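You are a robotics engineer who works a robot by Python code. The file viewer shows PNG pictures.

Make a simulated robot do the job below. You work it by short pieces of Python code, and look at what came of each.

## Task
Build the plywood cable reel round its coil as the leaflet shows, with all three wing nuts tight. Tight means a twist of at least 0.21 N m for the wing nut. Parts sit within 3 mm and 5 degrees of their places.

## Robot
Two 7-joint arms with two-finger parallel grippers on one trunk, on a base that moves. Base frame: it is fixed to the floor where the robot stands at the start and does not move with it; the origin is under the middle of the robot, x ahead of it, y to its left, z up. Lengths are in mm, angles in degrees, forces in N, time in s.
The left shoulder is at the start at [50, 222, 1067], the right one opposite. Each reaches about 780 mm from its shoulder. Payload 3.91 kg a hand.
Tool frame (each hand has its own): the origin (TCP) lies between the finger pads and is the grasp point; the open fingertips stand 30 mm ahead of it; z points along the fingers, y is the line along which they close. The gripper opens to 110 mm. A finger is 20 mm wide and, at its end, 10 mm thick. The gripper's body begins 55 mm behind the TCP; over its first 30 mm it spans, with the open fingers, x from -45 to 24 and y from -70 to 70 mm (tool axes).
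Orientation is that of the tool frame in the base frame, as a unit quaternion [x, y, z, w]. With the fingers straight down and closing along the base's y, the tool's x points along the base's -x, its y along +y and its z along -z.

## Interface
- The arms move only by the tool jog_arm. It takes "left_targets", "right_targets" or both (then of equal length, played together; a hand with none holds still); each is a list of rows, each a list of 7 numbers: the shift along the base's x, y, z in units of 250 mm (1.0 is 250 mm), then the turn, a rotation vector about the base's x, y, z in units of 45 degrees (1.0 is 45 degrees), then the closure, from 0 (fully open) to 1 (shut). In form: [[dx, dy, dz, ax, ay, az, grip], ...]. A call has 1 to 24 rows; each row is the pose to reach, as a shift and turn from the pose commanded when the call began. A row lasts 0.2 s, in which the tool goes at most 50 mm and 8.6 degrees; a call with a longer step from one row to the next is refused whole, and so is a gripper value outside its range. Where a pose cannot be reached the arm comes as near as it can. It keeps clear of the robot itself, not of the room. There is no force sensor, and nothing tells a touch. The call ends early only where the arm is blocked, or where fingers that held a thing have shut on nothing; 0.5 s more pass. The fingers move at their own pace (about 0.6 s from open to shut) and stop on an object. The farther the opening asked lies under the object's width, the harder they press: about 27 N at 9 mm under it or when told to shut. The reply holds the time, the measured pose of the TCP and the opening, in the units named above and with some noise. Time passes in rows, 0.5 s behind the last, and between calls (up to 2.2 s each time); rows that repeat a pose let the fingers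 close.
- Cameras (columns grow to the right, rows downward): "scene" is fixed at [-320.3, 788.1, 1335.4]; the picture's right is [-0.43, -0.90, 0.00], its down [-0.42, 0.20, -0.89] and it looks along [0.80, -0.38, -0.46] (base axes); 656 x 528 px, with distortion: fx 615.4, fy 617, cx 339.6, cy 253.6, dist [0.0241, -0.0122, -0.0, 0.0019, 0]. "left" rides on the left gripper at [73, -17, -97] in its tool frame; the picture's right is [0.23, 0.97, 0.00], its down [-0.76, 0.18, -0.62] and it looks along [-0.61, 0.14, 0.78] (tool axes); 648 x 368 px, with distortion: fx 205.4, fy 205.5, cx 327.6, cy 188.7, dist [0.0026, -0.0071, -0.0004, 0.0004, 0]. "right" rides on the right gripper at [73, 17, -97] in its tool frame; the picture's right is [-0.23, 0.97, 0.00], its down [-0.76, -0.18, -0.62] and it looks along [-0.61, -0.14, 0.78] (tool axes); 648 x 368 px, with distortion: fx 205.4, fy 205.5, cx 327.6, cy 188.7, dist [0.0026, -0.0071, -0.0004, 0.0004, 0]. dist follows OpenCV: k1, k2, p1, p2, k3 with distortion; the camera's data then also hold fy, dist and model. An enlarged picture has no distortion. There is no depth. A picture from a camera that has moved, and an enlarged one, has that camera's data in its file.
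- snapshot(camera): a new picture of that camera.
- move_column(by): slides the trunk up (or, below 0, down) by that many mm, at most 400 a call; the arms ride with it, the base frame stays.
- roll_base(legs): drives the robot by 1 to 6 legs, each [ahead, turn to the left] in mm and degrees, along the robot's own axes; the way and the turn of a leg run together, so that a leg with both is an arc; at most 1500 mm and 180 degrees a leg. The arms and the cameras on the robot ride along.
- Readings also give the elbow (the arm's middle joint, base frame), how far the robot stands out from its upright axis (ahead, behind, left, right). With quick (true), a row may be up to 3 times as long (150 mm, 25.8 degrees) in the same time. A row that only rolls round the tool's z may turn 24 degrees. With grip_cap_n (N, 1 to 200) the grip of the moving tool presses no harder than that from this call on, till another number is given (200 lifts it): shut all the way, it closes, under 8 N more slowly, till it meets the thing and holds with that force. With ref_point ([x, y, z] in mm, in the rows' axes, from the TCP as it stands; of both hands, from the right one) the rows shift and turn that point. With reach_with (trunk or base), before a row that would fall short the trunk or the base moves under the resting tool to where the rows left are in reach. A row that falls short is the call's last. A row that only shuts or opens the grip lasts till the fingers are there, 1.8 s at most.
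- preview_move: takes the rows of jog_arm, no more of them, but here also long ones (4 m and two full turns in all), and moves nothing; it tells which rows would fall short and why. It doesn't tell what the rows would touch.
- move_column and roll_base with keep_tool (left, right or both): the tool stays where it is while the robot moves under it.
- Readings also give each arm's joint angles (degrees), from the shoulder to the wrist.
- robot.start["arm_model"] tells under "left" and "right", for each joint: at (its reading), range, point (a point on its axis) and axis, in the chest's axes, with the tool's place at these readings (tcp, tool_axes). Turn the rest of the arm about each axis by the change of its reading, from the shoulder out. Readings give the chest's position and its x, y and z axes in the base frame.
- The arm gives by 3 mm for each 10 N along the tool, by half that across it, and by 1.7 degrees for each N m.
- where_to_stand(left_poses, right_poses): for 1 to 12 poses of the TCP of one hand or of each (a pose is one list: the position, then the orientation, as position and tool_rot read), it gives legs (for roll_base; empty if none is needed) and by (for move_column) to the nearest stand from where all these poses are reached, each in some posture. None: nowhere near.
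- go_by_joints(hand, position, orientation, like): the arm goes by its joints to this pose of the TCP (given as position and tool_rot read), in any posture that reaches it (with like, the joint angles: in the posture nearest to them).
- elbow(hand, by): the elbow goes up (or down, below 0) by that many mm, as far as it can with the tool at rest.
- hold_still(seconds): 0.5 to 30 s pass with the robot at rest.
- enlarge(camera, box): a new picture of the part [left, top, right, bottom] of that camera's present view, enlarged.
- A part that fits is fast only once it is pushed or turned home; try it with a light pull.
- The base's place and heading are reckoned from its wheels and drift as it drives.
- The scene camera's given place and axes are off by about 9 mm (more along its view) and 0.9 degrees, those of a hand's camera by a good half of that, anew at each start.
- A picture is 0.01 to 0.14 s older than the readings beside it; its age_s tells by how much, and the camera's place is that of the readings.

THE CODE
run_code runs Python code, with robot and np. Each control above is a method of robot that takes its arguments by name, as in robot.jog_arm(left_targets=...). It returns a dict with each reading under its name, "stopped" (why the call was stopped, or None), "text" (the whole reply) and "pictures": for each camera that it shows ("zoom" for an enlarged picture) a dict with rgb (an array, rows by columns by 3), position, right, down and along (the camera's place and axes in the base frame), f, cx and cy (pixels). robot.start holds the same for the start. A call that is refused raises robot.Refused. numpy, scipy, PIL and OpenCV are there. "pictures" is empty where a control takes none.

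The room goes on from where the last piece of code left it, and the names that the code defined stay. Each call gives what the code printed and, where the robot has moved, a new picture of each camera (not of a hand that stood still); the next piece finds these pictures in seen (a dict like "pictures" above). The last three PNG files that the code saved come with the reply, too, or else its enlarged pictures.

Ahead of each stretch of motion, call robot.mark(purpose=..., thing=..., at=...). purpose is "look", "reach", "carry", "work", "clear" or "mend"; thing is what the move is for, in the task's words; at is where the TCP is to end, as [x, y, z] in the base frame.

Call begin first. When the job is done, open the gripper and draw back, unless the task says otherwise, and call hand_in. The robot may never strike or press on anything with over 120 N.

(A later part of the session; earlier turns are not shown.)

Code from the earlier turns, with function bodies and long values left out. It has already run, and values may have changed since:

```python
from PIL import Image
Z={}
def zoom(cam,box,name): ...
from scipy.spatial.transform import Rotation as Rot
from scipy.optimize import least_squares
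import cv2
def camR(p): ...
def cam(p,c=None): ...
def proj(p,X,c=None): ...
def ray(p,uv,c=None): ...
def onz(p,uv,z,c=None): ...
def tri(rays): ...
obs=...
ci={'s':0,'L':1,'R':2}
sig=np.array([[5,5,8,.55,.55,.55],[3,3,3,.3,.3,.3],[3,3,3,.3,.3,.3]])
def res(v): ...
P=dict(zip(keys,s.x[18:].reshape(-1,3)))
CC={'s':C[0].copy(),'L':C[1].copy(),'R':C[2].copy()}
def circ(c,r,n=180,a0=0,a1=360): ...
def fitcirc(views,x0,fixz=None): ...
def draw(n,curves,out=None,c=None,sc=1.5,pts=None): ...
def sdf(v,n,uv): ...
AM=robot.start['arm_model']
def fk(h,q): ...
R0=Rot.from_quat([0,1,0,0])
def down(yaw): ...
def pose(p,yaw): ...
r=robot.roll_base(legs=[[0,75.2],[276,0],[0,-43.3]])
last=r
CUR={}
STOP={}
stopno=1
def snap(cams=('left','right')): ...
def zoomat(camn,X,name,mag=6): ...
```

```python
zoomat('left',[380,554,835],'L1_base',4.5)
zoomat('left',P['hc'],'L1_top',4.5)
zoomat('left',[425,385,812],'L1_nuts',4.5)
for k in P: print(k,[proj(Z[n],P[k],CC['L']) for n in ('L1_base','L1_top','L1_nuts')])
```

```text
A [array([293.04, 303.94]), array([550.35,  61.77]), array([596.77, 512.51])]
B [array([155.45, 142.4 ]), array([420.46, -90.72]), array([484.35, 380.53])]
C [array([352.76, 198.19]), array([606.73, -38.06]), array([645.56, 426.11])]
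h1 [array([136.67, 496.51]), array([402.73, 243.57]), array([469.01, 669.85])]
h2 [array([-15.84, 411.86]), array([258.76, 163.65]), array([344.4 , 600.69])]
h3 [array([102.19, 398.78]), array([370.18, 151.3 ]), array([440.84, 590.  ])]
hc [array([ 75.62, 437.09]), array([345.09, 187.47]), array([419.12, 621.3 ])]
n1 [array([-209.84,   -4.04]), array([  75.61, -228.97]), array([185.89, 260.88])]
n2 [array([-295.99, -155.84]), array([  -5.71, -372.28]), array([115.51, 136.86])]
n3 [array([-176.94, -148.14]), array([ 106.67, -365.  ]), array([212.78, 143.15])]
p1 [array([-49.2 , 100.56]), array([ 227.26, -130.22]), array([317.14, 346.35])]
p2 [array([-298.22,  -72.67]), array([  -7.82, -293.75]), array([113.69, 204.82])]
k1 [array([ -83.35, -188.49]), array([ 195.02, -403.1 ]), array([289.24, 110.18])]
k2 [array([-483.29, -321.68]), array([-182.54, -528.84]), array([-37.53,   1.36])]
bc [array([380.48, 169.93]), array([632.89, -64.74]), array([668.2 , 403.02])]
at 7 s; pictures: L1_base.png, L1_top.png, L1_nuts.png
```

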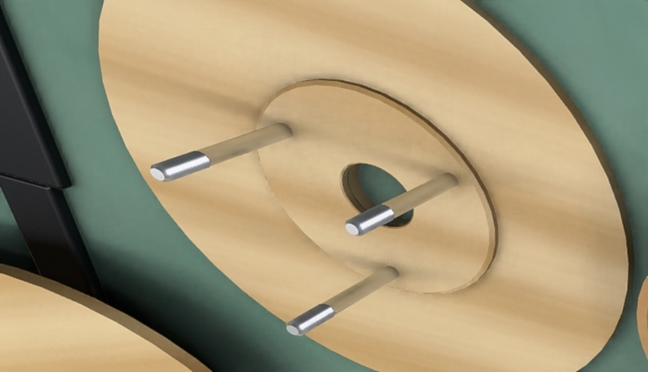

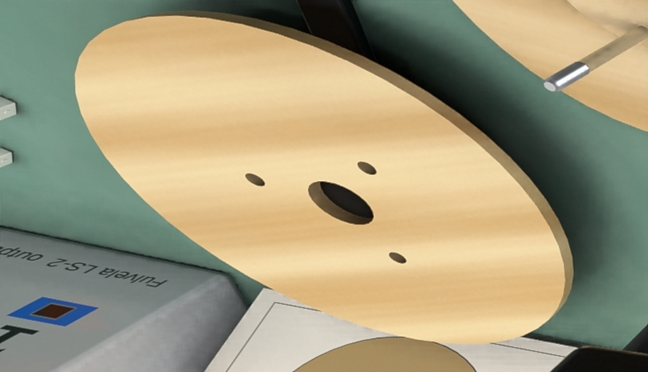

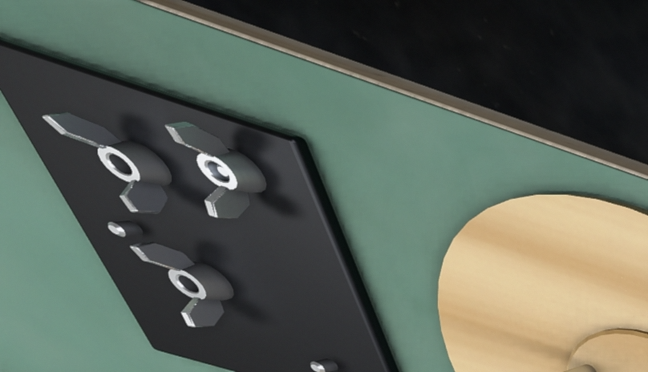

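```python
MOUNT={'L':(np.array([73,-17,-97.]),),'R':(np.array([73,17,-97.]),)}
# nominal mounts from start data
NM={}
for h,k in(('left','L'),('right','R')):
    Rs=[];ts=[]
    for rd,pc in((robot.start,robot.start['pictures'][h]),(last,CUR[h])):
        Rt=Rot.from_quat(rd[h+'_tool_rot']).as_matrix();tp=np.array(rd[h+'_position'])
        Rs.append(Rt.T@camR(pc));ts.append(Rt.T@(pc['position']-tp))
    print(h,ts,[Rot.from_matrix(x).as_euler('ZXZ',degrees=True) for x in Rs])
zoom('right',[190,160,298,221],'R1_f1');zoom('right',[380,125,488,186],'R1_f2')
zoom('left',[165,125,273,186],'L1_f1');zoom('left',[360,160,468,221],'L1_f2')
def mosaic(names,out,cols=2):
    ims=[Z[n]['rgb'] if n in Z else np.array(Image.open(n+'.png')) for n in names]
    while len(ims)%cols: ims.append(np.zeros_like(ims[0]))
    Image.fromarray(np.vstack([np.hstack(ims[i:i+cols]) for i in range(0,len(ims),cols)])).save(out+'.png')
import os
for n in ['R1_f1','R1_f2','L1_f1','L1_f2']: os.remove(n+'.png'); STOP[n]=1
mosaic(['R1_f1','R1_f2','L1_f1','L1_f2'],'m')
```

```text
left [array([ 72.9 , -17.61, -97.44]), array([ 73.24, -18.97, -96.8 ])] [array([-103.13,   38.59,  179.97]), array([-103.16,   38.52,  180.  ])]
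right [array([ 72.8 ,  17.81, -96.84]), array([ 72.55,  16.02, -96.64])] [array([ -77.12,   38.5 , -179.72]), array([ -76.9 ,   38.56, -179.91])]
at 7 s; pictures: m.png
```

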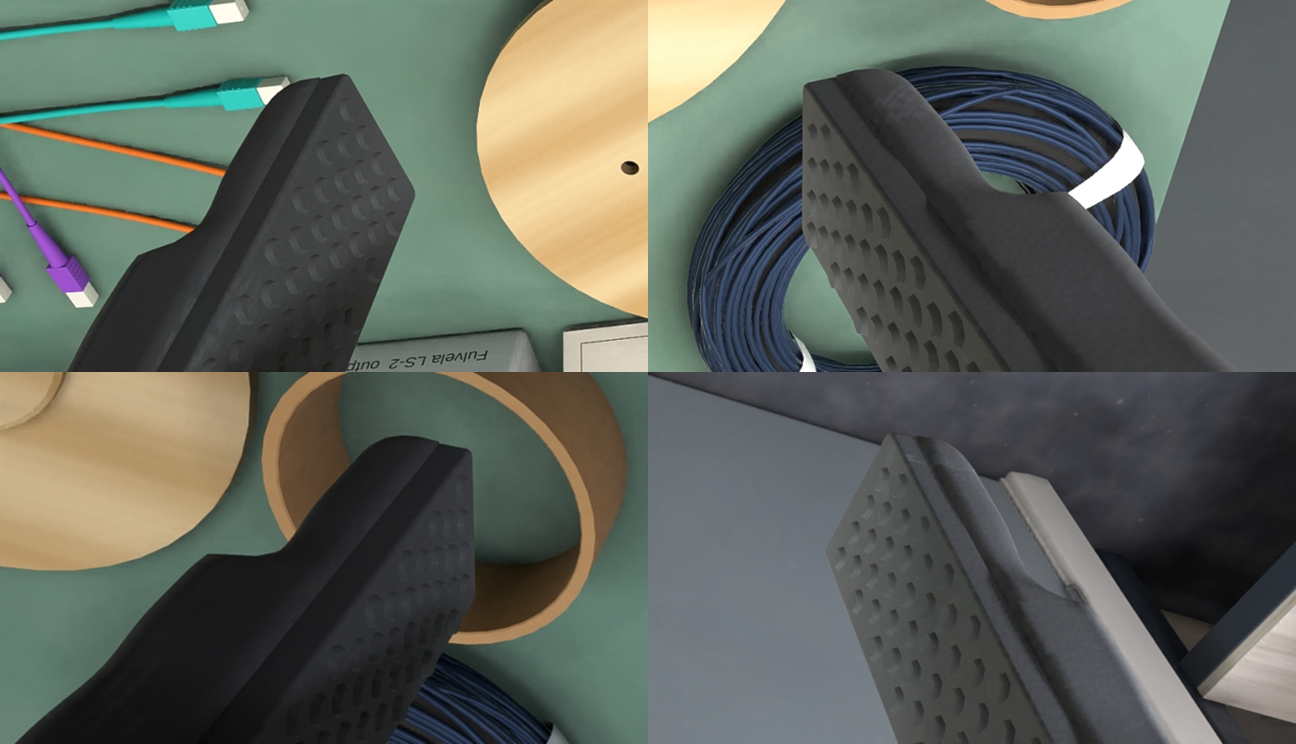

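```python
print(np.linalg.norm(CUR['left']['position']-CUR['right']['position']),np.linalg.norm(robot.start['pictures']['left']['position']-robot.start['pictures']['right']['position']))
for D in (robot.start['pictures'],CUR): print(Rot.from_matrix(camR(D['left']).T@camR(D['right'])).as_rotvec(degrees=True), camR(D['left']).T@(D['right']['position']-D['left']['position']))
MR={'L':Rot.from_euler('ZXZ',[-103.1,38.55,180],degrees=True).as_matrix(),'R':Rot.from_euler('ZXZ',[-76.9,38.55,180],degrees=True).as_matrix()}
MT={'L':np.array([73,-17,-97.]),'R':np.array([73,17,-97.])}
def toolview(p,k):
    q={a:b for a,b in p.items()}; q['position']=MT[k];q['right'],q['down'],q['along']=MR[k].T; return q
def toolpose(p,k):
    Rt=camR(p)@MR[k].T; return p['position']-Rt@MT[k],Rt
fobs=[('R1_f1',(1,-1),(348,73)),('R1_f1',(-1,-1),(416,194)),('R1_f2',(1,1),(155,83)),('R1_f2',(-1,1),(155,236)),
('L1_f1',(1,-1),(472,77)),('L1_f1',(-1,-1),(475,228)),('L1_f2',(1,1),(240,60)),('L1_f2',(-1,1),(177,177))]
for n,sg,uv in fobs: print(n,sg,onz(toolview(Z[n],n[0]),uv,30))
def add(n,**kw):
    for k,uv in kw.items(): obs.setdefault(k,{})[n]=uv
add('R1_base',A=(330,353),B=(235,214.5),C=(424,188.5),bc=(304,198.5))
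add('R1_top',h1=(358,254),h2=(238,208),h3=(347.5,149),hc=(314.5,204.5))
add('R1_nuts',n1=(304.5,299.5),n2=(262,174),n3=(356.5,128),p1=(413.5,351.5),p2=(241,266.5))
add('L1_base',A=(293,330),B=(157,174),C=(352,229))
add('L1_top',h1=(397.5,258),h2=(255,179.5),h3=(366.5,168),hc=(341,202.5))
add('L1_nuts',n1=(187,283.5),n2=(118.5,163.5),n3=(216.5,171),p1=(318,367),p2=(116,229))
def BA(verbose=True):
    global P,CC,PC,T0
    keys=[k for k in obs if len(obs[k])>1]
    views=sorted({(STOP[n],n[0]) for k in keys for n in obs[k] if n[0]!='s'})
    X0=np.array([P[k] if k in P else tri([ray(Z[n],uv) for n,uv in obs[k].items()])[0] for k in keys])
    nv=len(views)
    byimg={}
    for i,k in enumerate(keys):
        for n,uv in obs[k].items(): byimg.setdefault(n,[]).append((i,uv))
    ps=np.array([.35,.35,.35,.07,.07,.07])
    def res(v):
        C=v[:18].reshape(3,6);T=v[18:21];fp=v[21:24];V=v[24:24+6*nv].reshape(-1,6);X=v[24+6*nv:].reshape(-1,3)
        r=[(C/sig).ravel(),(V/ps).ravel(),(fp-[10,55,30])/[.5,.3,.3],T/[50,50,5]]
        for n,sg,uv in fobs: r.append((proj(toolview(Z[n],n[0]),[sg[0]*fp[0],sg[1]*fp[1],fp[2]],C[ci[n[0]]])-uv)/1.5)
        for n,l in byimg.items():
            Xi=X[[i for i,_ in l]];uv=np.array([u for _,u in l])
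            if STOP[n]==0 or n[0]=='s': Xi=old(Xi,T)
            c=C[ci[n[0]]]+(V[views.index((STOP[n],n[0]))] if n[0]!='s' else 0)
            r.append(((proj(Z[n],Xi,c)-uv)/0.6).ravel())
        return np.concatenate(r)
    s=least_squares(res,np.r_[np.zeros(21),10,55,30,np.zeros(6*nv),X0.ravel()],loss='soft_l1',f_scale=2)
    v=s.x;sd=np.sqrt(np.diag(np.linalg.inv(s.jac.T@s.jac)))
    CC={k:v[6*i:6*i+6] for k,i in ci.items()};T0=v[18:21];PC={w:v[24+6*i:30+6*i] for i,w in enumerate(views)}
    P.update(dict(zip(keys,v[24+6*nv:].reshape(-1,3))))
    if verbose:
        print('rms',np.sqrt(np.mean(s.fun**2)),'max',np.abs(s.fun).max(),'T',T0,'fp',v[21:24])
        for k,i in ci.items():print(k,CC[k],sd[6*i:6*i+6])
        for w in views:print(w,PC[w])
        for i,k in enumerate(keys):print(k,P[k],sd[24+6*nv+3*i:27+6*nv+3*i])
def old(X,T=None):
    T=T0 if T is None else T; o=np.array([380,554,0.])
    return Rot.from_euler('z',T[2],degrees=True).apply(np.asarray(X,float)-o)+o+[T[0],T[1],0]
def new(X):
    o=np.array([380,554,0.]); return Rot.from_euler('z',-T0[2],degrees=True).apply(np.asarray(X,float)-o-[T0[0],T0[1],0])+o
Pold=dict(P)
BA()
print('drum',new([310.9,700.8,844.8]),'coil',new([469.35,749.3,818]), old(P['C'])-Pold['C'])
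```

```text
329.2749762736306 329.3060126994343
[  0.06 -16.4   20.51] [-323.67    8.89  -59.99]
[  0.09 -16.36  20.5 ] [-323.56    8.46  -60.49]
R1_f1 (1, -1) [  3.51 -59.81  30.  ]
R1_f1 (-1, -1) [-16.37 -59.92  30.  ]
R1_f2 (1, 1) [ 4.17 54.1  30.  ]
R1_f2 (-1, 1) [-16.08  54.19  30.  ]
L1_f1 (1, -1) [  4.1  -57.83  30.  ]
L1_f1 (-1, -1) [-15.76 -57.89  30.  ]
L1_f2 (1, 1) [ 4.03 53.72 30.  ]
L1_f2 (-1, 1) [-14.83  53.72  30.  ]
rms 0.6465923546432285 max 2.606898474669303 T [-11.68   0.11   0.38] fp [ 9.64 55.06 29.95]
s [-3.55  3.58 -2.99  0.23 -0.16 -0.28] [2.04 1.74 1.62 0.12 0.13 0.12]
L [ 2.7  -3.49 -1.03  0.26  0.16  0.11] [0.28 0.47 0.8  0.16 0.09 0.07]
R [ 0.51 -5.77  0.71 -0.05  0.25  0.26] [0.28 0.45 0.8  0.16 0.09 0.06]
(0, 'L') [-0.03  0.02  0.1   0.04 -0.01 -0.04]
(0, 'R') [-0.03 -0.03 -0.08  0.05 -0.02 -0.01]
(1, 'L') [-0.05 -0.05  0.06 -0.02  0.01  0.  ]
(1, 'R') [ 0.04  0.05 -0.1  -0.07  0.03  0.02]
A [417.28 570.09 865.21] [0.95 0.65 1.18]
B [383.28 522.2  865.23] [0.89 0.64 1.13]
C [358.7  575.77 865.26] [0.87 0.61 1.12]
h1 [615.69 522.68 832.19] [1.31 0.85 1.44]
h2 [605.   464.71 832.14] [1.28 0.86 1.41]
h3 [560.06 502.98 832.44] [1.2  0.81 1.35]
hc [593.29 496.75 832.3 ] [1.26 0.84 1.4 ]
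n1 [459.61 386.79 813.45] [1.09 0.83 1.24]
n2 [419.94 366.8  813.31] [1.05 0.83 1.22]
n3 [395.9  395.76 813.63] [1.02 0.79 1.2 ]
p1 [468.59 428.92 810.41] [1.1  0.8  1.26]
p2 [455.15 362.34 810.53] [1.1  0.85 1.25]
k1 [369.09 409.51 803.32] [1.02 0.79 1.2 ]
k2 [410.54 317.96 803.51] [1.09 0.89 1.24]
bc [386.2  556.13 808.5 ] [1.02 0.7  1.24]
drum [323.54 701.06 844.8 ] coil [482.31 748.52 818.  ] [-4.52  2.54 -1.62]
at 7 s; pictures: none, as the robot has not moved
```

```python
from scipy.spatial.transform import Slerp
from scipy.interpolate import CubicSpline
CMD={}
for h,k in(('left','L'),('right','R')):
    tp,Rt=toolpose(CUR[h],k); print(h,tp,(Rot.from_matrix(Rt)*R0.inv()).as_rotvec(degrees=True))
    CMD[h]=[(tp+np.array(last[h+'_position']))/2,down(30.2),0.0]
def g(w): return float(np.clip(1-w/110,0,1))
def path(h,wps,blend=25):
    # dense path through waypoints (pos,rot,grip), corners rounded
    pts=[CMD[h]]+[[np.array(w[0],float),w[1],w[2]] for w in wps]
    PP=[];RR=[];GG=[]
    for a,b in zip(pts[:-1],pts[1:]):
        rv=(b[1]*a[1].inv()).as_rotvec()
        n=int(max(np.linalg.norm(b[0]-a[0]),np.degrees(np.linalg.norm(rv)),8))
        for s in np.linspace(0,1,n,endpoint=False):
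            PP.append(a[0]+s*(b[0]-a[0]));RR.append(Rot.from_rotvec(rv*s)*a[1]);GG.append(a[2]+s*(b[2]-a[2]))
    PP.append(pts[-1][0]);RR.append(pts[-1][1]);GG.append(pts[-1][2]);PP=np.array(PP)
    if len(wps)>1 and blend:
        Q=PP.copy();N=len(PP)
        for i in range(N):
            w=min(blend,i,N-1-i);Q[i]=PP[i-w:i+w+1].mean(0)
        PP=Q
    return PP,Rot.concatenate(RR),np.array(GG)
def plan(left=None,right=None,v=38,w=8.0,blend=25,nmin=1):
    D={h:path(h,x,blend) for h,x in(('left',left),('right',right)) if x}
    S={}
    for h,(PP,RR,GG) in D.items():
        ds=np.maximum(np.linalg.norm(np.diff(PP,axis=0),axis=1)/v,np.degrees((RR[1:]*RR[:-1].inv()).magnitude())/w)+1e-6
        S[h]=np.r_[0,np.cumsum(ds)]
    L=max(s[-1] for s in S.values())
    n=nmin
    while True:
        wt=np.ones(n)
        if n>=3: wt[0]=.6;wt[-1]=.5
        if wt.sum()>=L-1e-3:break
        n+=1
    u=np.cumsum(wt)/wt.sum();out={};end={}
    for h,(PP,RR,GG) in D.items():
        s=np.minimum(u*S[h][-1],S[h][-1]);Rs=Slerp(S[h],RR)(s);rows=[];prev=np.zeros(3)
        for i,si in enumerate(s):
            p=np.array([np.interp(si,S[h],PP[:,j]) for j in range(3)])
            rv=(Rs[i]*CMD[h][1].inv()).as_rotvec(degrees=True);m=np.linalg.norm(rv)
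            if m>1:
                alt=rv-360*rv/m
                if np.linalg.norm(alt-prev)<np.linalg.norm(rv-prev): rv=alt
            prev=rv
            rows.append([*map(float,(p-CMD[h][0])/250),*map(float,rv/45),float(np.interp(si,S[h],GG))])
        out[h+'_targets']=rows;end[h]=[PP[-1],RR[-1],float(GG[-1])]
    return out,end
def status(r,hs=('left','right')):
    if r['stopped']: print('STOPPED',r['stopped'])
    for h in hs:
        Rm=Rot.from_quat(r[h+'_tool_rot'])
        print(h,'t',r['time'],'pos',r[h+'_position'],'err',np.array(r[h+'_position'])-CMD[h][0],'rerr',(Rm*CMD[h][1].inv()).as_rotvec(degrees=True),'w',r[h+'_width'],'q',r[h+'_joint angles'],'el',r[h+'_elbow'],'chest',r['chest position'][2])
def go(left=None,right=None,cap=None,quiet=False,**kw):
    global last,stopno
    out,end=plan(left,right,**kw)
    if cap: out['grip_cap_n']=cap
    r=robot.jog_arm(**out);last=r;stopno+=1
    CMD.update(end)
    if not quiet or r['stopped']: status(r,tuple(end))
    if r['stopped']: print(r['text'])
    return r
def prev(left=None,right=None,**kw):
    out,end=plan(left,right,**kw);r=robot.preview_move(**out);print(len(list(out.values())[0]),'rows:',r['text']);return r
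prev(left=[([318,703,905],down(10),0)],right=[([535,425,1000],down(135),0)])
```

```text
left [ 143.58  756.4  1082.26] [-0.01  0.03 30.22]
right [ 360.    470.19 1134.76] [-0.06  0.11 30.2 ]
14 rows: every row is in reach
at 7 s; pictures: scene
```

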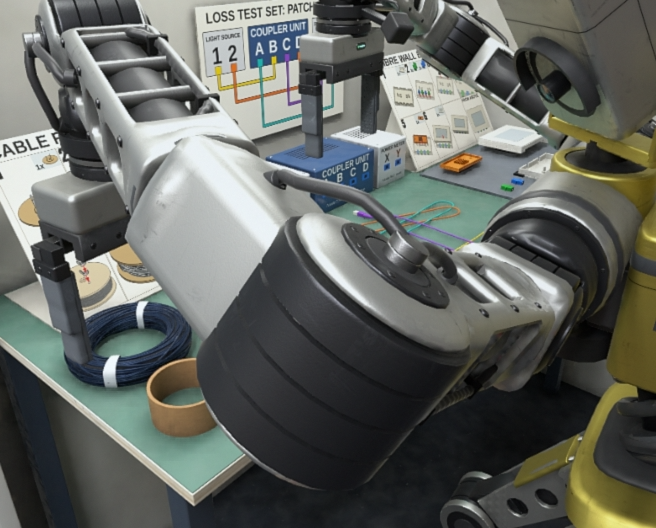

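```python
def zoom(cam,box,name,save=False):
    r=robot.enlarge(camera=cam,box=box)
    p=r['pictures']['zoom']; Z[name]=p; STOP[name]=stopno
    if save: Image.fromarray(p['rgb']).save(name+'.png')
    return p
zoomat('right',[318,703,825],'R1_drum',5);zoomat('right',[477,750,820],'R1_coil',4.5)
robot.mark(purpose='reach',thing='drum',at=[318,703,845])
go(left=[([318,703,905],down(10),0)],right=[([535,425,1000],down(135),0)])
snap()
zoomat('left',[318,703,830],'L2_drum',2.2)
zoomat('left',[386,556,835],'L2_base',2.2)
zoomat('right',[386,556,835],'R2_base',4.5)
zoomat('right',[425,385,812],'R2_nuts',4)
mosaic(['L2_drum','L2_base','R2_base','R2_nuts'],'m')
```

```text
left t 10.5 pos [319.6, 702.2, 903.8] err [ 1.6 -0.8 -1.2] rerr [-0.22 -0.13 -0.02] w 110.0 q [-44.0, 135.9, 34.0, 108.8, 116.3, -63.4, 22.2] el [61.8, 740.3, 1216.6] chest 1066.5
right t 10.5 pos [536.6, 423.6, 999.8] err [ 1.6 -1.4 -0.2] rerr [ 0.04  0.11 -0.03] w 110.1 q [103.9, 25.7, -86.6, 86.1, 102.2, -100.1, -43.0] el [529.9, 140.8, 1134.8] chest 1066.5
at 10 s; pictures: scene, right, left, m.png
```

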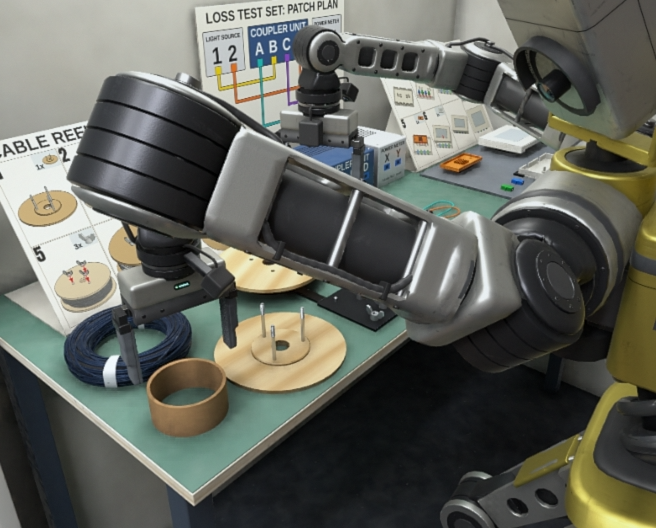

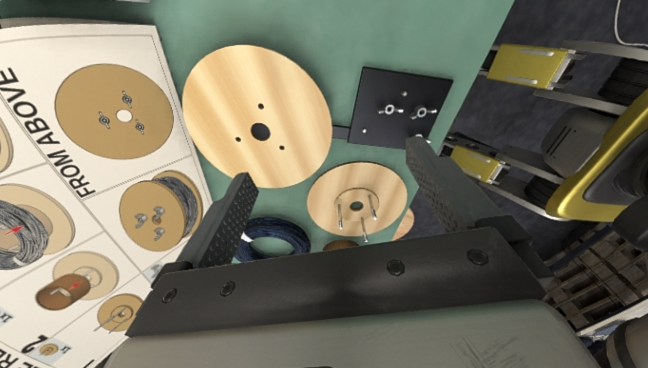

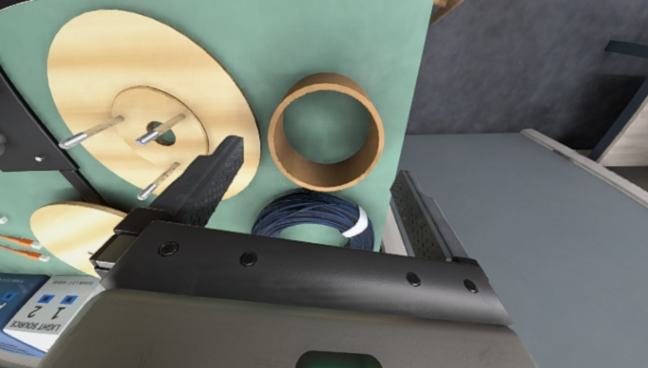

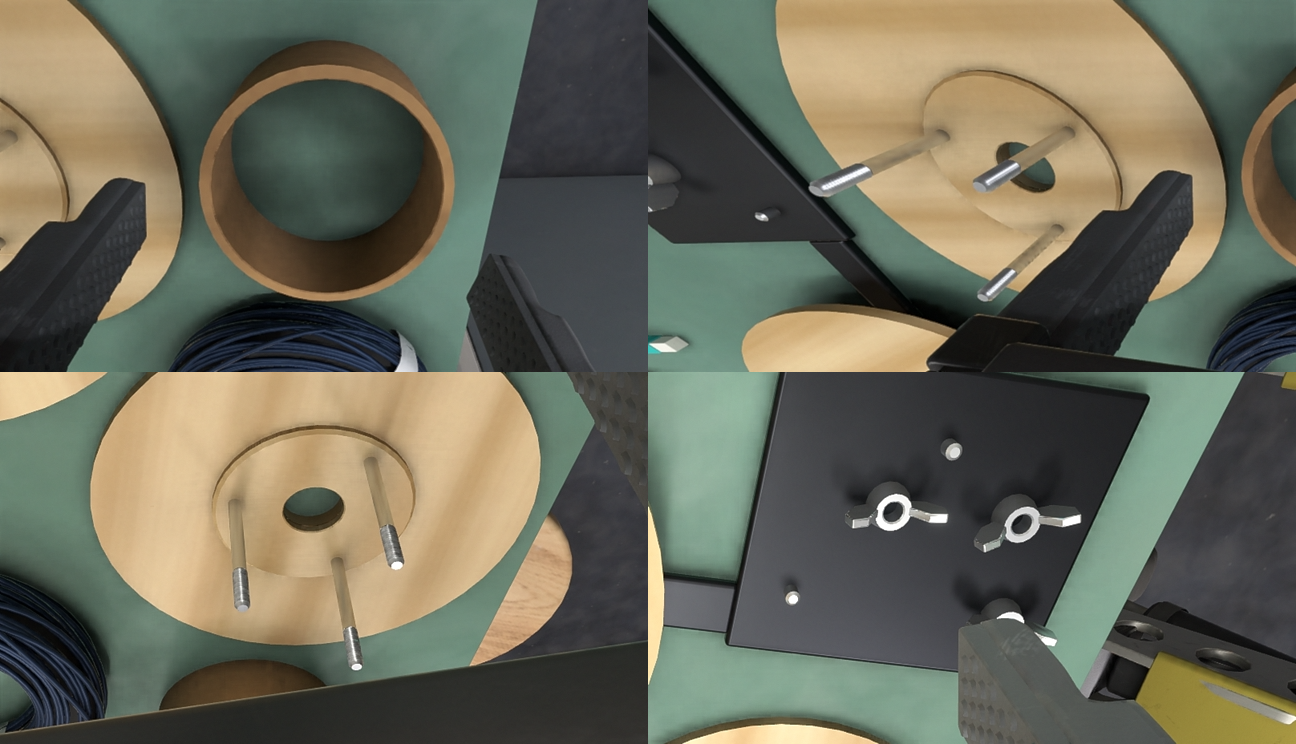

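```python
from scipy.ndimage import map_coordinates, gaussian_filter
for h,k in(('left','L'),('right','R')):
    tp,Rt=toolpose(CUR[h],k); print(h,tp,tp-CMD[h][0],(Rot.from_matrix(Rt)*CMD[h][1].inv()).as_rotvec(degrees=True))
def corr(n):
    return CC[n[0]]+(PC.get((STOP[n],n[0]),0) if n[0]!='s' else 0)
def PJ(n,X): return proj(Z[n],old(X) if n[0]=='s' else X,corr(n))
def RAY(n,uv):
    t,d=ray(Z[n],uv,corr(n))
    if n[0]=='s': t=new(t);d=Rot.from_euler('z',-T0[2],degrees=True).apply(d)
    return t,d
def ONZ(n,uv,z):
    t,d=RAY(n,uv); return t+d*((z-t[2])/d[...,2])[...,None]
def edges(n,uv,rng=6,sm=0.8,thr=4):
    im=gaussian_filter(Z[n]['rgb'].astype(float),(sm,sm,0));H,W=im.shape[:2]
    tg=np.gradient(uv,axis=0);tg/=np.linalg.norm(tg,axis=1,keepdims=True);nr=np.stack([tg[:,1],-tg[:,0]],1)
    s=np.arange(-rng,rng+.01,.25);Q=uv[:,None]+nr[:,None]*s[None,:,None]
    v=np.stack([map_coordinates(im[...,c],[Q[...,1],Q[...,0]],order=3,mode='nearest') for c in range(3)],-1)
    gm=np.linalg.norm(np.gradient(v,axis=1),axis=-1)*4
    j=gm.argmax(1);ok=(j>0)&(j<len(s)-1)&(gm.max(1)>thr)&(uv[:,0]>rng)&(uv[:,0]<W-rng)&(uv[:,1]>rng)&(uv[:,1]<H-rng)
    return uv+nr*s[j][:,None],nr,ok
def refine(n,X,r,uv0=None,rngs=(4,2.5,1.5),N=72,a0=0,a1=355):
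    c=np.array(X,float) if uv0 is None else ONZ(n,uv0,X[2])
    for rng in rngs:
        e,nr,ok=edges(n,PJ(n,circ(c,r,N,a0,a1)),rng)
        f=lambda v:np.r_[((PJ(n,circ([v[0],v[1],c[2]],v[2],N,a0,a1))-e)*nr).sum(1)[ok]]
        s=least_squares(f,[c[0],c[1],r],loss='cauchy',f_scale=.5);c[:2]=s.x[:2];r=s.x[2]
    return PJ(n,c),c,r,float(np.median(np.abs(s.fun))),int(ok.sum())
def crop(n,uv,curves=(),half=20,size=200):
    sc=size/(2*half);M=np.array([[sc,0,size/2-uv[0]*sc],[0,sc,size/2-uv[1]*sc]])
    im=cv2.warpAffine(np.ascontiguousarray(Z[n]['rgb']),M,(size,size),flags=cv2.INTER_CUBIC)
    for cu in curves:
        for u in PJ(n,np.atleast_2d(cu))*sc+M[:,2]: cv2.circle(im,(int(u[0]*16),int(u[1]*16)),14,(255,0,0),-1,cv2.LINE_AA,4)
    return im
def tiles(ims,out,cols=7):
    ims=list(ims)
    while len(ims)%cols: ims.append(np.zeros_like(ims[0]))
    Image.fromarray(np.vstack([np.hstack(ims[i:i+cols]) for i in range(0,len(ims),cols)])).save(out+'.png')
def draw(n,curves,out=None,sc=1.5):
    p=Z[n]; im=cv2.resize(np.ascontiguousarray(p['rgb']),None,fx=sc,fy=sc,interpolation=cv2.INTER_CUBIC)
    cols=[(255,0,0),(0,255,0),(0,128,255),(255,0,255),(255,255,0),(0,255,255)]
    for i,cu in enumerate(curves):
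        for u in (PJ(n,np.atleast_2d(cu))+0.5)*sc-0.5:
            if np.all(np.abs(u)<5000): cv2.circle(im,(int(round(u[0]*16)),int(round(u[1]*16))),12,cols[i%6],-1,cv2.LINE_AA,4)
    if out: Image.fromarray(im).save(out+'.png')
    return im
zoomat('right',P['hc'],'R2_top',4);zoomat('left',[386,556,845],'L2_base2',3)
def conv(n1,uv,n2): t,d=ray(Z[n1],uv);return tuple(proj(Z[n2],t+100*d))
add('R2_base',A=(242,607-372),B=(396.5,565-372),C=(356.5,666-372),bc=(313.5,509-372))
add('R2_nuts',n1=(893-648,511.5-372),n2=(1022-648,524.5-372),p1=(793-648,598-372),p2=(953.5-648,451.5-372))
add('L2_base2',**{k:conv('L2_base',u,'L2_base2') for k,u in dict(A=(984-648,297),B=(817-648,191),C=(980-648,187),bc=(1025-648,167)).items()})
Z['R2']=CUR['right'];STOP['R2']=stopno
add('R2_top',**{k:conv('R2',u,'R2_top') for k,u in dict(h1=(238,139.5),h2=(261,106),h3=(282.5,147.5),hc=(260,132)).items()})
RAD=dict(A=2.1,B=2.1,C=2.1,h1=3.6,h2=3.6,h3=3.6,hc=13,bc=13,n1=5.5,n2=5.5,n3=5.5)
ims=[];newobs={}
for k,r in RAD.items():
    for n,uv in obs[k].items():
        u,c,rr,md,cnt=refine(n,P[k],r,uv,rngs=(2,1.5) if k in 'ABC' else (3,2,1.5))
        newobs[k,n]=u
        im=crop(n,u,[circ(c,rr,16)],half=18 if r<4 else 30 if r<6 else 60,size=160);cv2.putText(im,k+' '+n,(2,12),0,.4,(255,255,0));ims.append(im)
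        print(k,n,u-uv,round(rr,2),round(md,2),cnt)
tiles(ims,'m',9)
```

```text
left [318.88 702.27 903.46] [ 0.88 -0.73 -1.54] [-0.11 -0.1   0.04]
right [536.8  423.52 998.68] [ 1.8  -1.48 -1.32] [ 0.04  0.19 -0.01]
A s_base [-0.91 -0.22] 2.03 0.04 64
A R_base [0.45 1.13] 2.0 0.03 72
A R1_base [-0.52  0.02] 1.95 0.08 72
A L1_base [-0.96 -0.21] 1.99 0.02 72
A R2_base [0.42 0.92] 1.89 0.16 71
A L2_base2 [-1.98  0.89] 2.03 0.07 65
B s_base [-0.17 -0.51] 1.96 0.02 65
B L_base2 [-0.36  0.36] 2.0 0.05 66
B R_base [0.82 1.44] 2.04 0.15 52
B R1_base [-0.52 -0.15] 2.03 0.02 72
B L1_base [-0.07 -0.06] 1.99 0.02 72
B R2_base [-0.07  0.15] 2.01 0.03 72
B L2_base2 [-1.41  0.06] 2.03 0.05 71
C s_base [-0.4  -0.97] 1.98 0.03 62
C L_base2 [-0.31  0.88] 1.99 0.08 68
C R1_base [-0.9   0.55] 2.01 0.04 72
C L1_base [-0.57 -0.28] 1.98 0.03 72
C R2_base [-0.22  0.53] 2.01 0.02 72
C L2_base2 [-0.94  0.09] 1.97 0.04 72
h1 s_top [ 0.06 -0.16] 3.57 0.0 72
h1 L_top [-0.37  0.15] 3.48 0.0 72
h1 R_top [-0.28 -0.4 ] 3.52 0.02 72
h1 R1_top [-0.33 -0.12] 3.56 0.0 72
h1 L1_top [-0.35 -0.65] 3.52 0.0 72
h1 R2_top [ 0.33 -0.44] 3.6 0.0 72
h2 s_top [-0.52 -0.28] 3.58 0.01 72
h2 L_top [-0.02 -0.13] 3.51 0.0 72
h2 R_top [-0.02 -0.14] 3.51 0.0 72
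h2 R1_top [-0.31 -0.29] 3.58 0.01 72
h2 L1_top [-0.35 -0.19] 3.56 0.0 72
h2 R2_top [-0.62  0.93] 3.63 0.01 72
h3 s_top [-0.25 -0.03] 3.59 0.0 72
h3 L_top [-0.54 -0.19] 3.48 0.0 72
h3 R_top [-0.69 -0.34] 3.55 0.01 72
h3 R1_top [-0.4  -0.05] 3.56 0.02 72
h3 L1_top [-0.01 -0.25] 3.56 0.0 72
h3 R2_top [-2.79  0.4 ] 3.6 0.01 72
hc s_top [-0.28 -0.17] 12.76 0.02 72
hc L_top [-0.15  0.3 ] 12.7 0.01 72
hc R_top [-0.57  0.14] 12.72 0.01 72
hc R1_top [-0.25  0.3 ] 12.76 0.01 72
hc L1_top [-0.32  0.47] 12.73 0.02 72
hc R2_top [1.75 0.21] 12.76 0.03 72
bc s_base [0.76 0.59] 12.79 0.04 54
bc L_base2 [-1.01  0.38] 12.94 0.02 72
bc R_base [-2.57  0.6 ] 12.89 0.04 63
bc R1_base [-0.58  0.29] 12.98 0.24 72
bc R2_base [-0.4   0.29] 12.89 0.22 72
bc L2_base2 [1.22 1.21] 12.79 0.01 64
n1 s_nuts [0.44 0.07] 5.99 0.06 62
n1 L_nuts [-0.25  0.77] 6.02 0.04 67
n1 R_nuts [-0.74  0.33] 6.04 0.01 65
n1 R1_nuts [-0.31  0.51] 6.04 0.02 62
n1 L1_nuts [-0.14  0.29] 6.02 0.23 64
n1 R2_nuts [0.07 0.76] 5.99 0.0 62
n2 s_nuts [ 0.6  -0.38] 6.0 0.02 60
n2 L_nuts [0.12 0.23] 6.03 0.01 63
n2 R_nuts [-0.16 -0.08] 6.02 0.04 65
n2 R1_nuts [-0.24  0.  ] 6.04 0.01 62
n2 L1_nuts [0.01 0.43] 6.04 0.04 64
n2 R2_nuts [-0.13  0.  ] 5.99 0.0 62
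n3 s_nuts [1.11 1.21] 5.98 0.01 57
n3 L_nuts [-0.41  0.87] 6.04 0.01 63
n3 R_nuts [-0.51 -0.05] 6.0 0.02 69
n3 R1_nuts [-0.48  0.51] 6.03 0.02 63
n3 L1_nuts [0.19 0.21] 6.01 0.04 66
at 10 s; pictures: m.png
```

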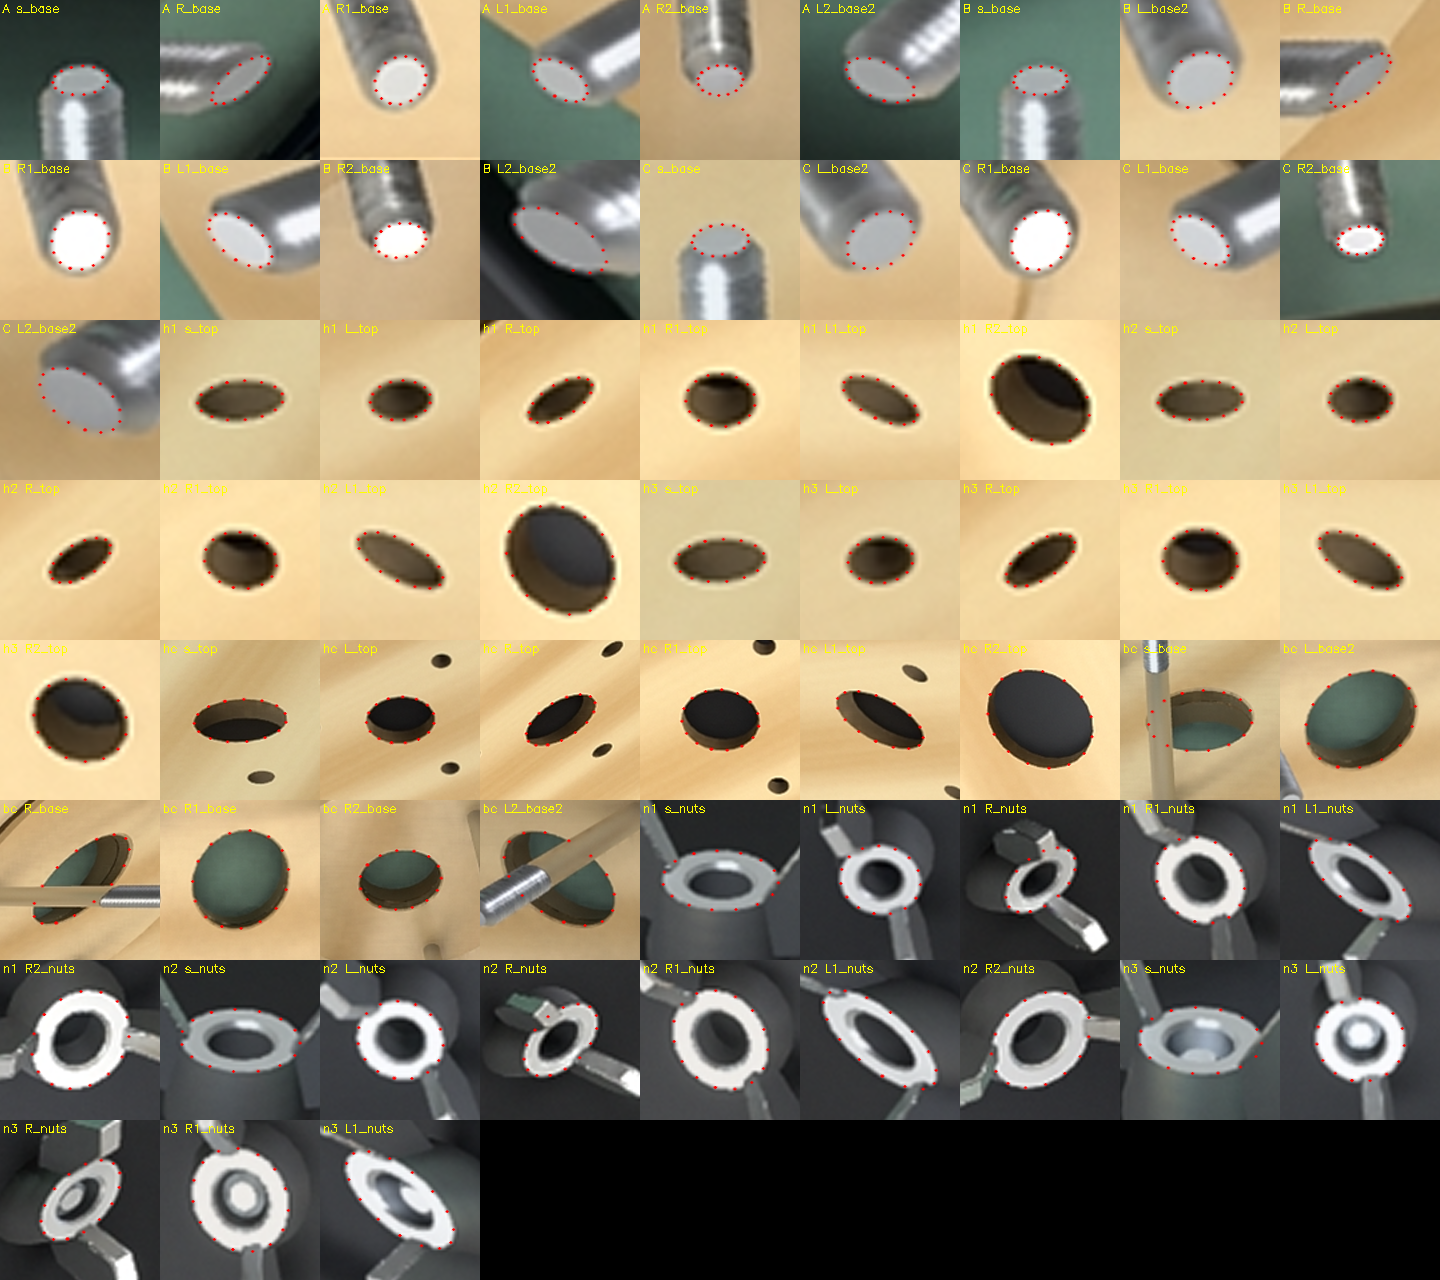

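```python
for (k,n),u in newobs.items(): obs[k][n]=tuple(u)
for k in ('k1','k2','p1','p2'): obs.pop(k,None)
LEVEL=[('A','B'),('A','C'),('h1','h2'),('h1','h3'),('h1','hc'),('n1','n2'),('n1','n3')]
def BA(verbose=True,fs=(.5,.5,3,5),ps=(.7,.7,.6,.09,.09,.09),show=None):
    global P,CC,PC,T0,FP
    keys=[k for k in obs if len(obs[k])>1]
    views=sorted({(STOP[n],n[0]) for k in keys for n in obs[k] if n[0]!='s'})
    X0=np.array([P[k] if k in P else tri([RAY(n,uv) for n,uv in obs[k].items()])[0] for k in keys])
    nv=len(views);byimg={}
    for i,k in enumerate(keys):
        for n,uv in obs[k].items(): byimg.setdefault(n,[]).append((i,uv))
    ps=np.array(ps);lv=np.array([(keys.index(a),keys.index(b)) for a,b in LEVEL if a in keys and b in keys])
    def res(v):
        C=v[:18].reshape(3,6);T=v[18:21];fp=v[21:25];V=v[25:25+6*nv].reshape(-1,6);X=v[25+6*nv:].reshape(-1,3)
        r=[(C/sig).ravel(),(V/ps).ravel(),(fp-[10,55,30,0])/fs,T/[50,50,5],(X[lv[:,0],2]-X[lv[:,1],2])/.05]
        for n,sg,uv in fobs: r.append((proj(toolview(Z[n],n[0]),[fp[3]+sg[0]*fp[0],sg[1]*fp[1],fp[2]],C[ci[n[0]]])-uv)/2)
        for n,l in byimg.items():
            Xi=X[[i for i,_ in l]];uv=np.array([u for _,u in l])
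            if STOP[n]==0 or n[0]=='s': Xi=old(Xi,T)
            c=C[ci[n[0]]]+(V[views.index((STOP[n],n[0]))] if n[0]!='s' else 0)
            r.append(((proj(Z[n],Xi,c)-uv)/0.3).ravel())
        return np.concatenate(r)
    v0=np.r_[CC['s'],CC['L'],CC['R'],T0,10,55,30,0,np.concatenate([PC.get(w,np.zeros(6)) for w in views]),X0.ravel()]
    s=least_squares(res,v0,loss='soft_l1',f_scale=2,x_scale='jac')
    v=s.x;sd=np.sqrt(np.diag(np.linalg.inv(s.jac.T@s.jac)))
    CC={k:v[6*i:6*i+6] for k,i in ci.items()};T0=v[18:21];FP=v[21:25];PC={w:v[25+6*i:31+6*i] for i,w in enumerate(views)}
    P.update(dict(zip(keys,v[25+6*nv:].reshape(-1,3))))
    print('chi2',np.sum(s.fun**2),len(s.fun)-len(v),'max',np.abs(s.fun).max(),'T',T0,'fp',FP,sd[21:25])
    if verbose:
        for k,i in ci.items():print(k,CC[k],sd[6*i:6*i+6], MR[k]@CC[k][:3] if k in MR else '')
        for w in views:print(w,PC[w])
    for i,k in enumerate(keys):
        if (verbose and show is None) or (show and k in show): print(k,P[k],sd[25+6*nv+3*i:28+6*nv+3*i])
BA()
BA(fs=(.5,.3,.3,.1))
```

```text
chi2 25.543502123697415 122 max 1.6194415442154195 T [-11.38  -0.31   0.35] fp [ 9.67 55.17 28.14 -0.15] [0.13 0.46 1.96 0.98]
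s [-4.14  3.09 -2.33  0.3  -0.11 -0.29] [1.56 1.89 2.12 0.05 0.09 0.06] 
L [ 2.76 -2.21 -2.62  0.26  0.13  0.13] [0.3  1.3  1.51 0.07 0.08 0.07] [ 3.9   1.92 -0.67]
R [ 0.51 -4.61 -0.93 -0.09  0.26  0.24] [0.36 1.29 1.51 0.07 0.08 0.07] [3.95 1.44 2.15]
(0, 'L') [-0.08 -0.42  0.56  0.04 -0.01 -0.03]
(0, 'R') [-0.06 -0.07 -0.07  0.04 -0.05 -0.04]
(1, 'L') [ 0.16 -0.01  0.01 -0.03  0.05  0.02]
(1, 'R') [ 0.15 -0.32  0.03 -0.05  0.04  0.04]
(2, 'L') [-0.17  0.29 -0.24  0.01 -0.04 -0.01]
(2, 'R') [-0.2   0.24 -0.48 -0.    0.03  0.01]
A [417.1  570.12 867.07] [0.49 0.51 1.97]
B [383.08 522.27 867.06] [0.49 0.54 1.97]
C [358.62 575.76 867.07] [0.5  0.51 1.97]
h1 [615.15 522.62 834.08] [0.64 0.62 2.  ]
h2 [604.48 464.82 834.08] [0.64 0.65 2.  ]
h3 [559.79 502.98 834.08] [0.58 0.6  2.  ]
hc [593.15 496.81 834.09] [0.62 0.62 2.  ]
n1 [459.59 386.81 815.12] [0.55 0.69 2.01]
n2 [419.72 366.94 815.12] [0.54 0.71 2.01]
n3 [395.8  395.76 815.12] [0.53 0.68 2.01]
bc [386.23 556.02 809.72] [0.5  0.52 2.01]
chi2 27.19598544592366 122 max 1.9498221785547862 T [-11.42  -0.2    0.35] fp [ 9.66 55.12 29.95 -0.  ] [0.11 0.25 0.3  0.1 ]
s [-4.13  4.8  -1.69  0.29 -0.11 -0.29] [1.55 0.92 1.56 0.05 0.09 0.06] 
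L [ 2.78 -3.46 -1.2   0.26  0.13  0.13] [0.25 0.32 0.73 0.07 0.08 0.07] [3.99 1.93 1.22]
R [ 0.47 -5.85  0.5  -0.09  0.26  0.24] [0.26 0.3  0.71 0.07 0.08 0.07] [4.05 1.42 4.03]
(0, 'L') [-0.07 -0.41  0.56  0.04 -0.01 -0.03]
(0, 'R') [-0.07 -0.06 -0.07  0.04 -0.05 -0.04]
(1, 'L') [ 0.17  0.01  0.   -0.03  0.05  0.02]
(1, 'R') [ 0.14 -0.29  0.03 -0.05  0.04  0.04]
(2, 'L') [-0.18  0.3  -0.22  0.01 -0.03 -0.01]
(2, 'R') [-0.15  0.25 -0.46 -0.01  0.03  0.01]
A [417.07 570.09 865.14] [0.47 0.46 0.76]
B [383.04 522.23 865.13] [0.45 0.46 0.76]
C [358.58 575.73 865.14] [0.44 0.45 0.76]
h1 [615.16 522.59 832.13] [0.63 0.59 0.8 ]
h2 [604.49 464.78 832.13] [0.62 0.59 0.8 ]
h3 [559.79 502.94 832.14] [0.57 0.55 0.79]
hc [593.16 496.77 832.14] [0.6  0.57 0.8 ]
n1 [459.58 386.75 813.17] [0.54 0.56 0.78]
n2 [419.7  366.87 813.17] [0.53 0.57 0.78]
n3 [395.77 395.7  813.17] [0.51 0.54 0.78]
bc [386.19 555.98 807.77] [0.47 0.47 0.8 ]
at 10 s; pictures: none, as the robot has not moved
```

```python
def mfit(names,c,r,rngs=(6,3,2),N=180,fixz=False,arcs=None,fixr=False):
    c=np.array(c,float);arcs=arcs or {}
    for rng in rngs:
        E={n:edges(n,PJ(n,circ(c,r,N,*arcs.get(n,(0,358)))),rng) for n in names}
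        def f(v):
            o=[((PJ(n,circ(v[:3],v[3],N,*arcs.get(n,(0,358))))-E[n][0])*E[n][1]).sum(1)[E[n][2]] for n in names]
            return np.concatenate(o)
        free=[0,1]+([] if fixz else [2])+([] if fixr else [3]);v0=np.r_[c,r]
        def ff(u):
            v=v0.copy();v[free]=u;return f(v)
        s=least_squares(ff,v0[free],loss='cauchy',f_scale=.7);v0[free]=s.x;c=v0[:3];r=v0[3]
    return c,round(r,2),round(float(np.median(np.abs(s.fun))),2),len(s.fun)
X=ONZ('L2_drum',np.array([(200,180),(328,65),(454,180),(328,301)],float),843)
s=least_squares(lambda v:np.linalg.norm(X[:,:2]-v[:2],axis=1)-v[2],[318,703,48]);print(s.x)
d0=[*s.x[:2],843]
do=mfit(['L2_drum','R1_drum','s_drum'],d0,48);di=mfit(['L2_drum','R1_drum','s_drum'],do[0],43.5,rngs=(3,2));print(do,di)
db=mfit(['L2_drum','R1_drum','s_drum'],[*do[0][:2],798],43,rngs=(4,2));print(db)
bt=mfit(['s_base','R1_base','R2_base','L2_base','L1_base'],[386.2,556,803.8],95,rngs=(3,2));print('base',bt)
ht=mfit(['s_base','R1_base','R2_base','L2_base','L1_base'],[386.2,556,807.8],41.6,rngs=(2,1.5));print('hubtop',ht)
hb=mfit(['s_base','R2_base','L1_base'],[386.2,556,803.8],42.7,rngs=(2,1.5),fixz=True,arcs={'s_base':(100,220),'R2_base':(-100,20),'L1_base':(90,210)});print('hubbot',hb)
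tt=mfit(['s_top','R1_top','R2_top','L1_top'],P['hc'],95,rngs=(3,2));print('top',tt)
a=draw('L2_drum',[circ(do[0],do[1],60),circ(di[0],di[1],60),circ(db[0],db[1],60)]);b=draw('R2_base',[circ(bt[0],bt[1],60),circ(ht[0],ht[1],60),circ(hb[0],hb[1],60)])
tiles([a,b],'m',1)
```

```text
[318.79 704.06  47.74]
(array([318.51, 703.96, 843.09]), np.float64(47.85), 0.25, 539) (array([318.48, 703.96, 842.59]), np.float64(43.59), 0.25, 536)
(array([318.41, 703.8 , 798.57]), np.float64(43.76), 0.23, 256)
base (array([386.18, 556.  , 804.29]), np.float64(94.75), 0.23, 619)
hubtop (array([386.2 , 556.  , 808.29]), np.float64(41.54), 0.21, 771)
hubbot (array([386.32, 556.06, 803.8 ]), np.float64(42.68), 0.25, 540)
top (array([593.12, 496.8 , 832.14]), np.float64(94.71), 0.22, 625)
at 10 s; pictures: m.png
```

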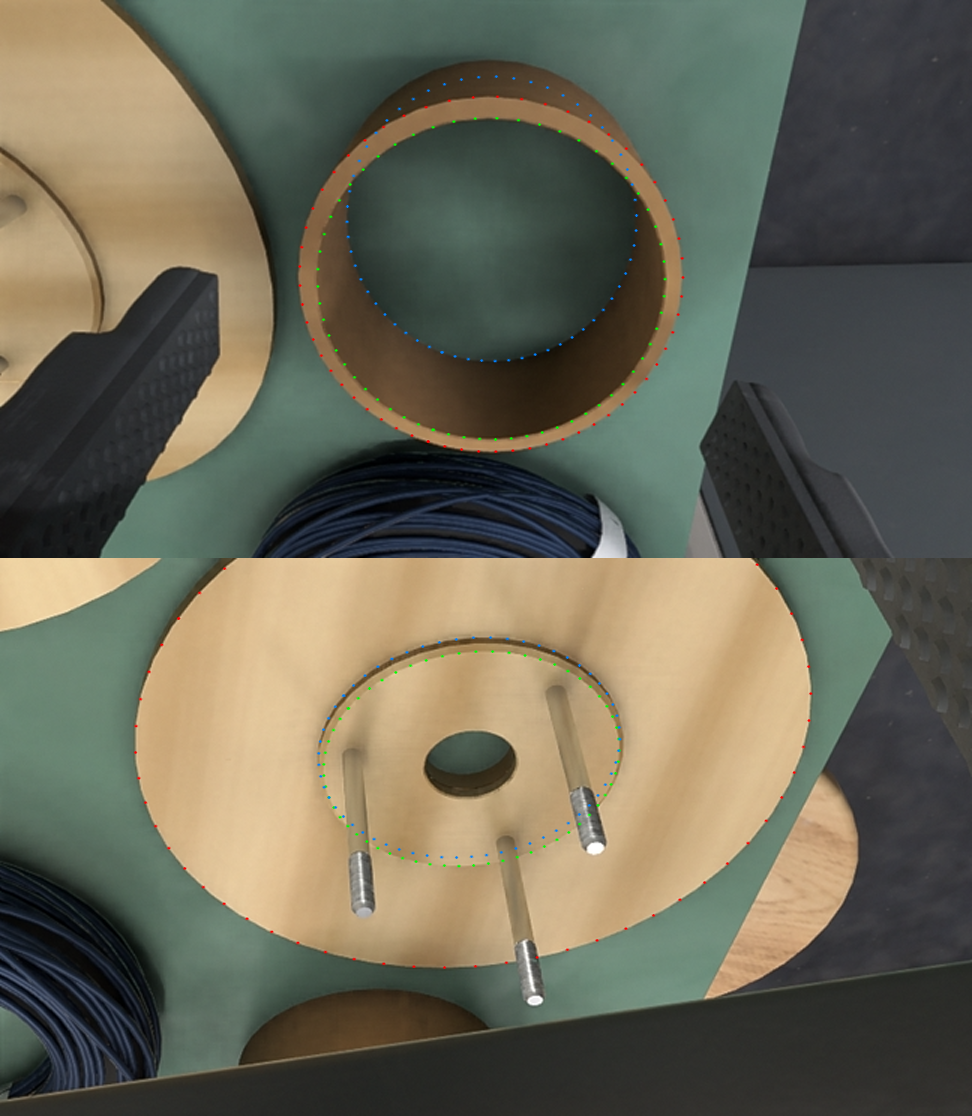

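```python
HK={'left':'L','right':'R'}
def actual(h):
    k=HK[h];R,t=cam(CUR[h],PC.get((stopno,k),np.zeros(6)));Rt=R@MR[k].T
    return t-Rt@MT[k],Rot.from_matrix(Rt)
def sync(h):
    p,Rm=actual(h);print('sync',h,p,p-CMD[h][0],(Rm*CMD[h][1].inv()).as_rotvec(degrees=True));CMD[h][0]=p
def grip(h,gv,cap=None,n=1):
    global last,stopno
    kw={h+'_targets':[[0,0,0,0,0,0,gv]]*n}
    if cap:kw['grip_cap_n']=cap
    last=robot.jog_arm(**kw);stopno+=1;CMD[h][2]=gv;status(last,(h,));return last
sync('left');sync('right')
robot.mark(purpose='reach',thing='drum',at=[318.5,704,838])
go(left=[([318.5,704,880],down(10),0),([318.5,704,838],down(10),0)],v=28)
r=grip('left',1,cap=16)
if 90<r['left_width']<98 and not r['stopped']:
    robot.mark(purpose='carry',thing='drum',at=[386.2,556,844])
    go(left=[([318.5,704,922],down(10),1),([386.2,556,922],down(10),1),([386.2,556,858],down(10),1)],v=30,blend=14)
    snap(('left','right','scene'))
    zoomat('left',[386,556,835],'L3_drum',1.8);zoomat('right',[386,556,835],'R3_base',4.5)
    mosaic(['L3_drum','R3_base'],'m')
```

```text
sync left [319.06 702.08 903.8 ] [ 1.06 -0.92 -1.2 ] [-0.15 -0.1   0.03]
sync right [536.92 423.5  999.2 ] [ 1.92 -1.5  -0.8 ] [ 0.03  0.21 -0.  ]
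left t 11.6 pos [318.2, 705.2, 839.4] err [-0.3  1.2  1.4] rerr [-0.11 -0.01 -0.02] w 110.0 q [-52.5, 137.4, 31.2, 108.4, 110.2, -54.3, 24.8] el [79.1, 747.9, 1191.9] chest 1066.5
left t 12.5 pos [318.0, 705.1, 839.3] err [-0.5  1.1  1.3] rerr [-0.11 -0.01 -0.02] w 92.5 q [-52.5, 137.4, 31.2, 108.4, 110.2, -54.3, 24.8] el [79.1, 747.9, 1191.9] chest 1066.4
STOPPED stopped in row 7 (left hand): the held thing left the tool; the commanded pose is now the measured one
left t 14.3 pos [355.7, 623.9, 922.7] err [-30.5  67.9  64.7] rerr [ 0.23  0.02 -0.13] w 68.6 q [-49.4, 144.0, 47.7, 110.1, 116.7, -66.7, 36.2] el [104.6, 728.0, 1217.9] chest 1066.0
time: 14.3
left_position: [355.7, 623.9, 922.7]
left_tool_rot: [-0.086, 0.996, 0.002, 0.0]
left_width: 68.6
left_joint angles: [-49.4, 144.0, 47.7, 110.1, 116.7, -66.7, 36.2]
left_elbow: [104.6, 728.0, 1217.9]
right_position: [536.4, 423.5, 1000.2]
right_tool_rot: [0.924, -0.384, -0.001, 0.0]
right_width: 110.1
right_joint angles: [104.0, 25.6, -86.6, 86.1, 102.2, -100.2, -42.8]
right_elbow: [527.4, 143.0, 1134.4]
left joints allow a turn about the tool's z of: [210.0, -130.0]
trunk travel left (down, up): [-309.0, 173.0]
robot x, y, heading: [82.4, 268.9, 30.1]
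stands out: [539.0, 293.0, 457.0, 395.0]
chest position: [84.8, 267.9, 1066.0]
chest axes: [[0.8644, 0.5028, 0.0], [-0.5028, 0.8644, 0.0], [0.0, 0.0, 1.0]]
stopped in row 7 (left hand): the held thing left the tool; the commanded pose is now the measured one
at 16 s; pictures: scene, left, m.png
```

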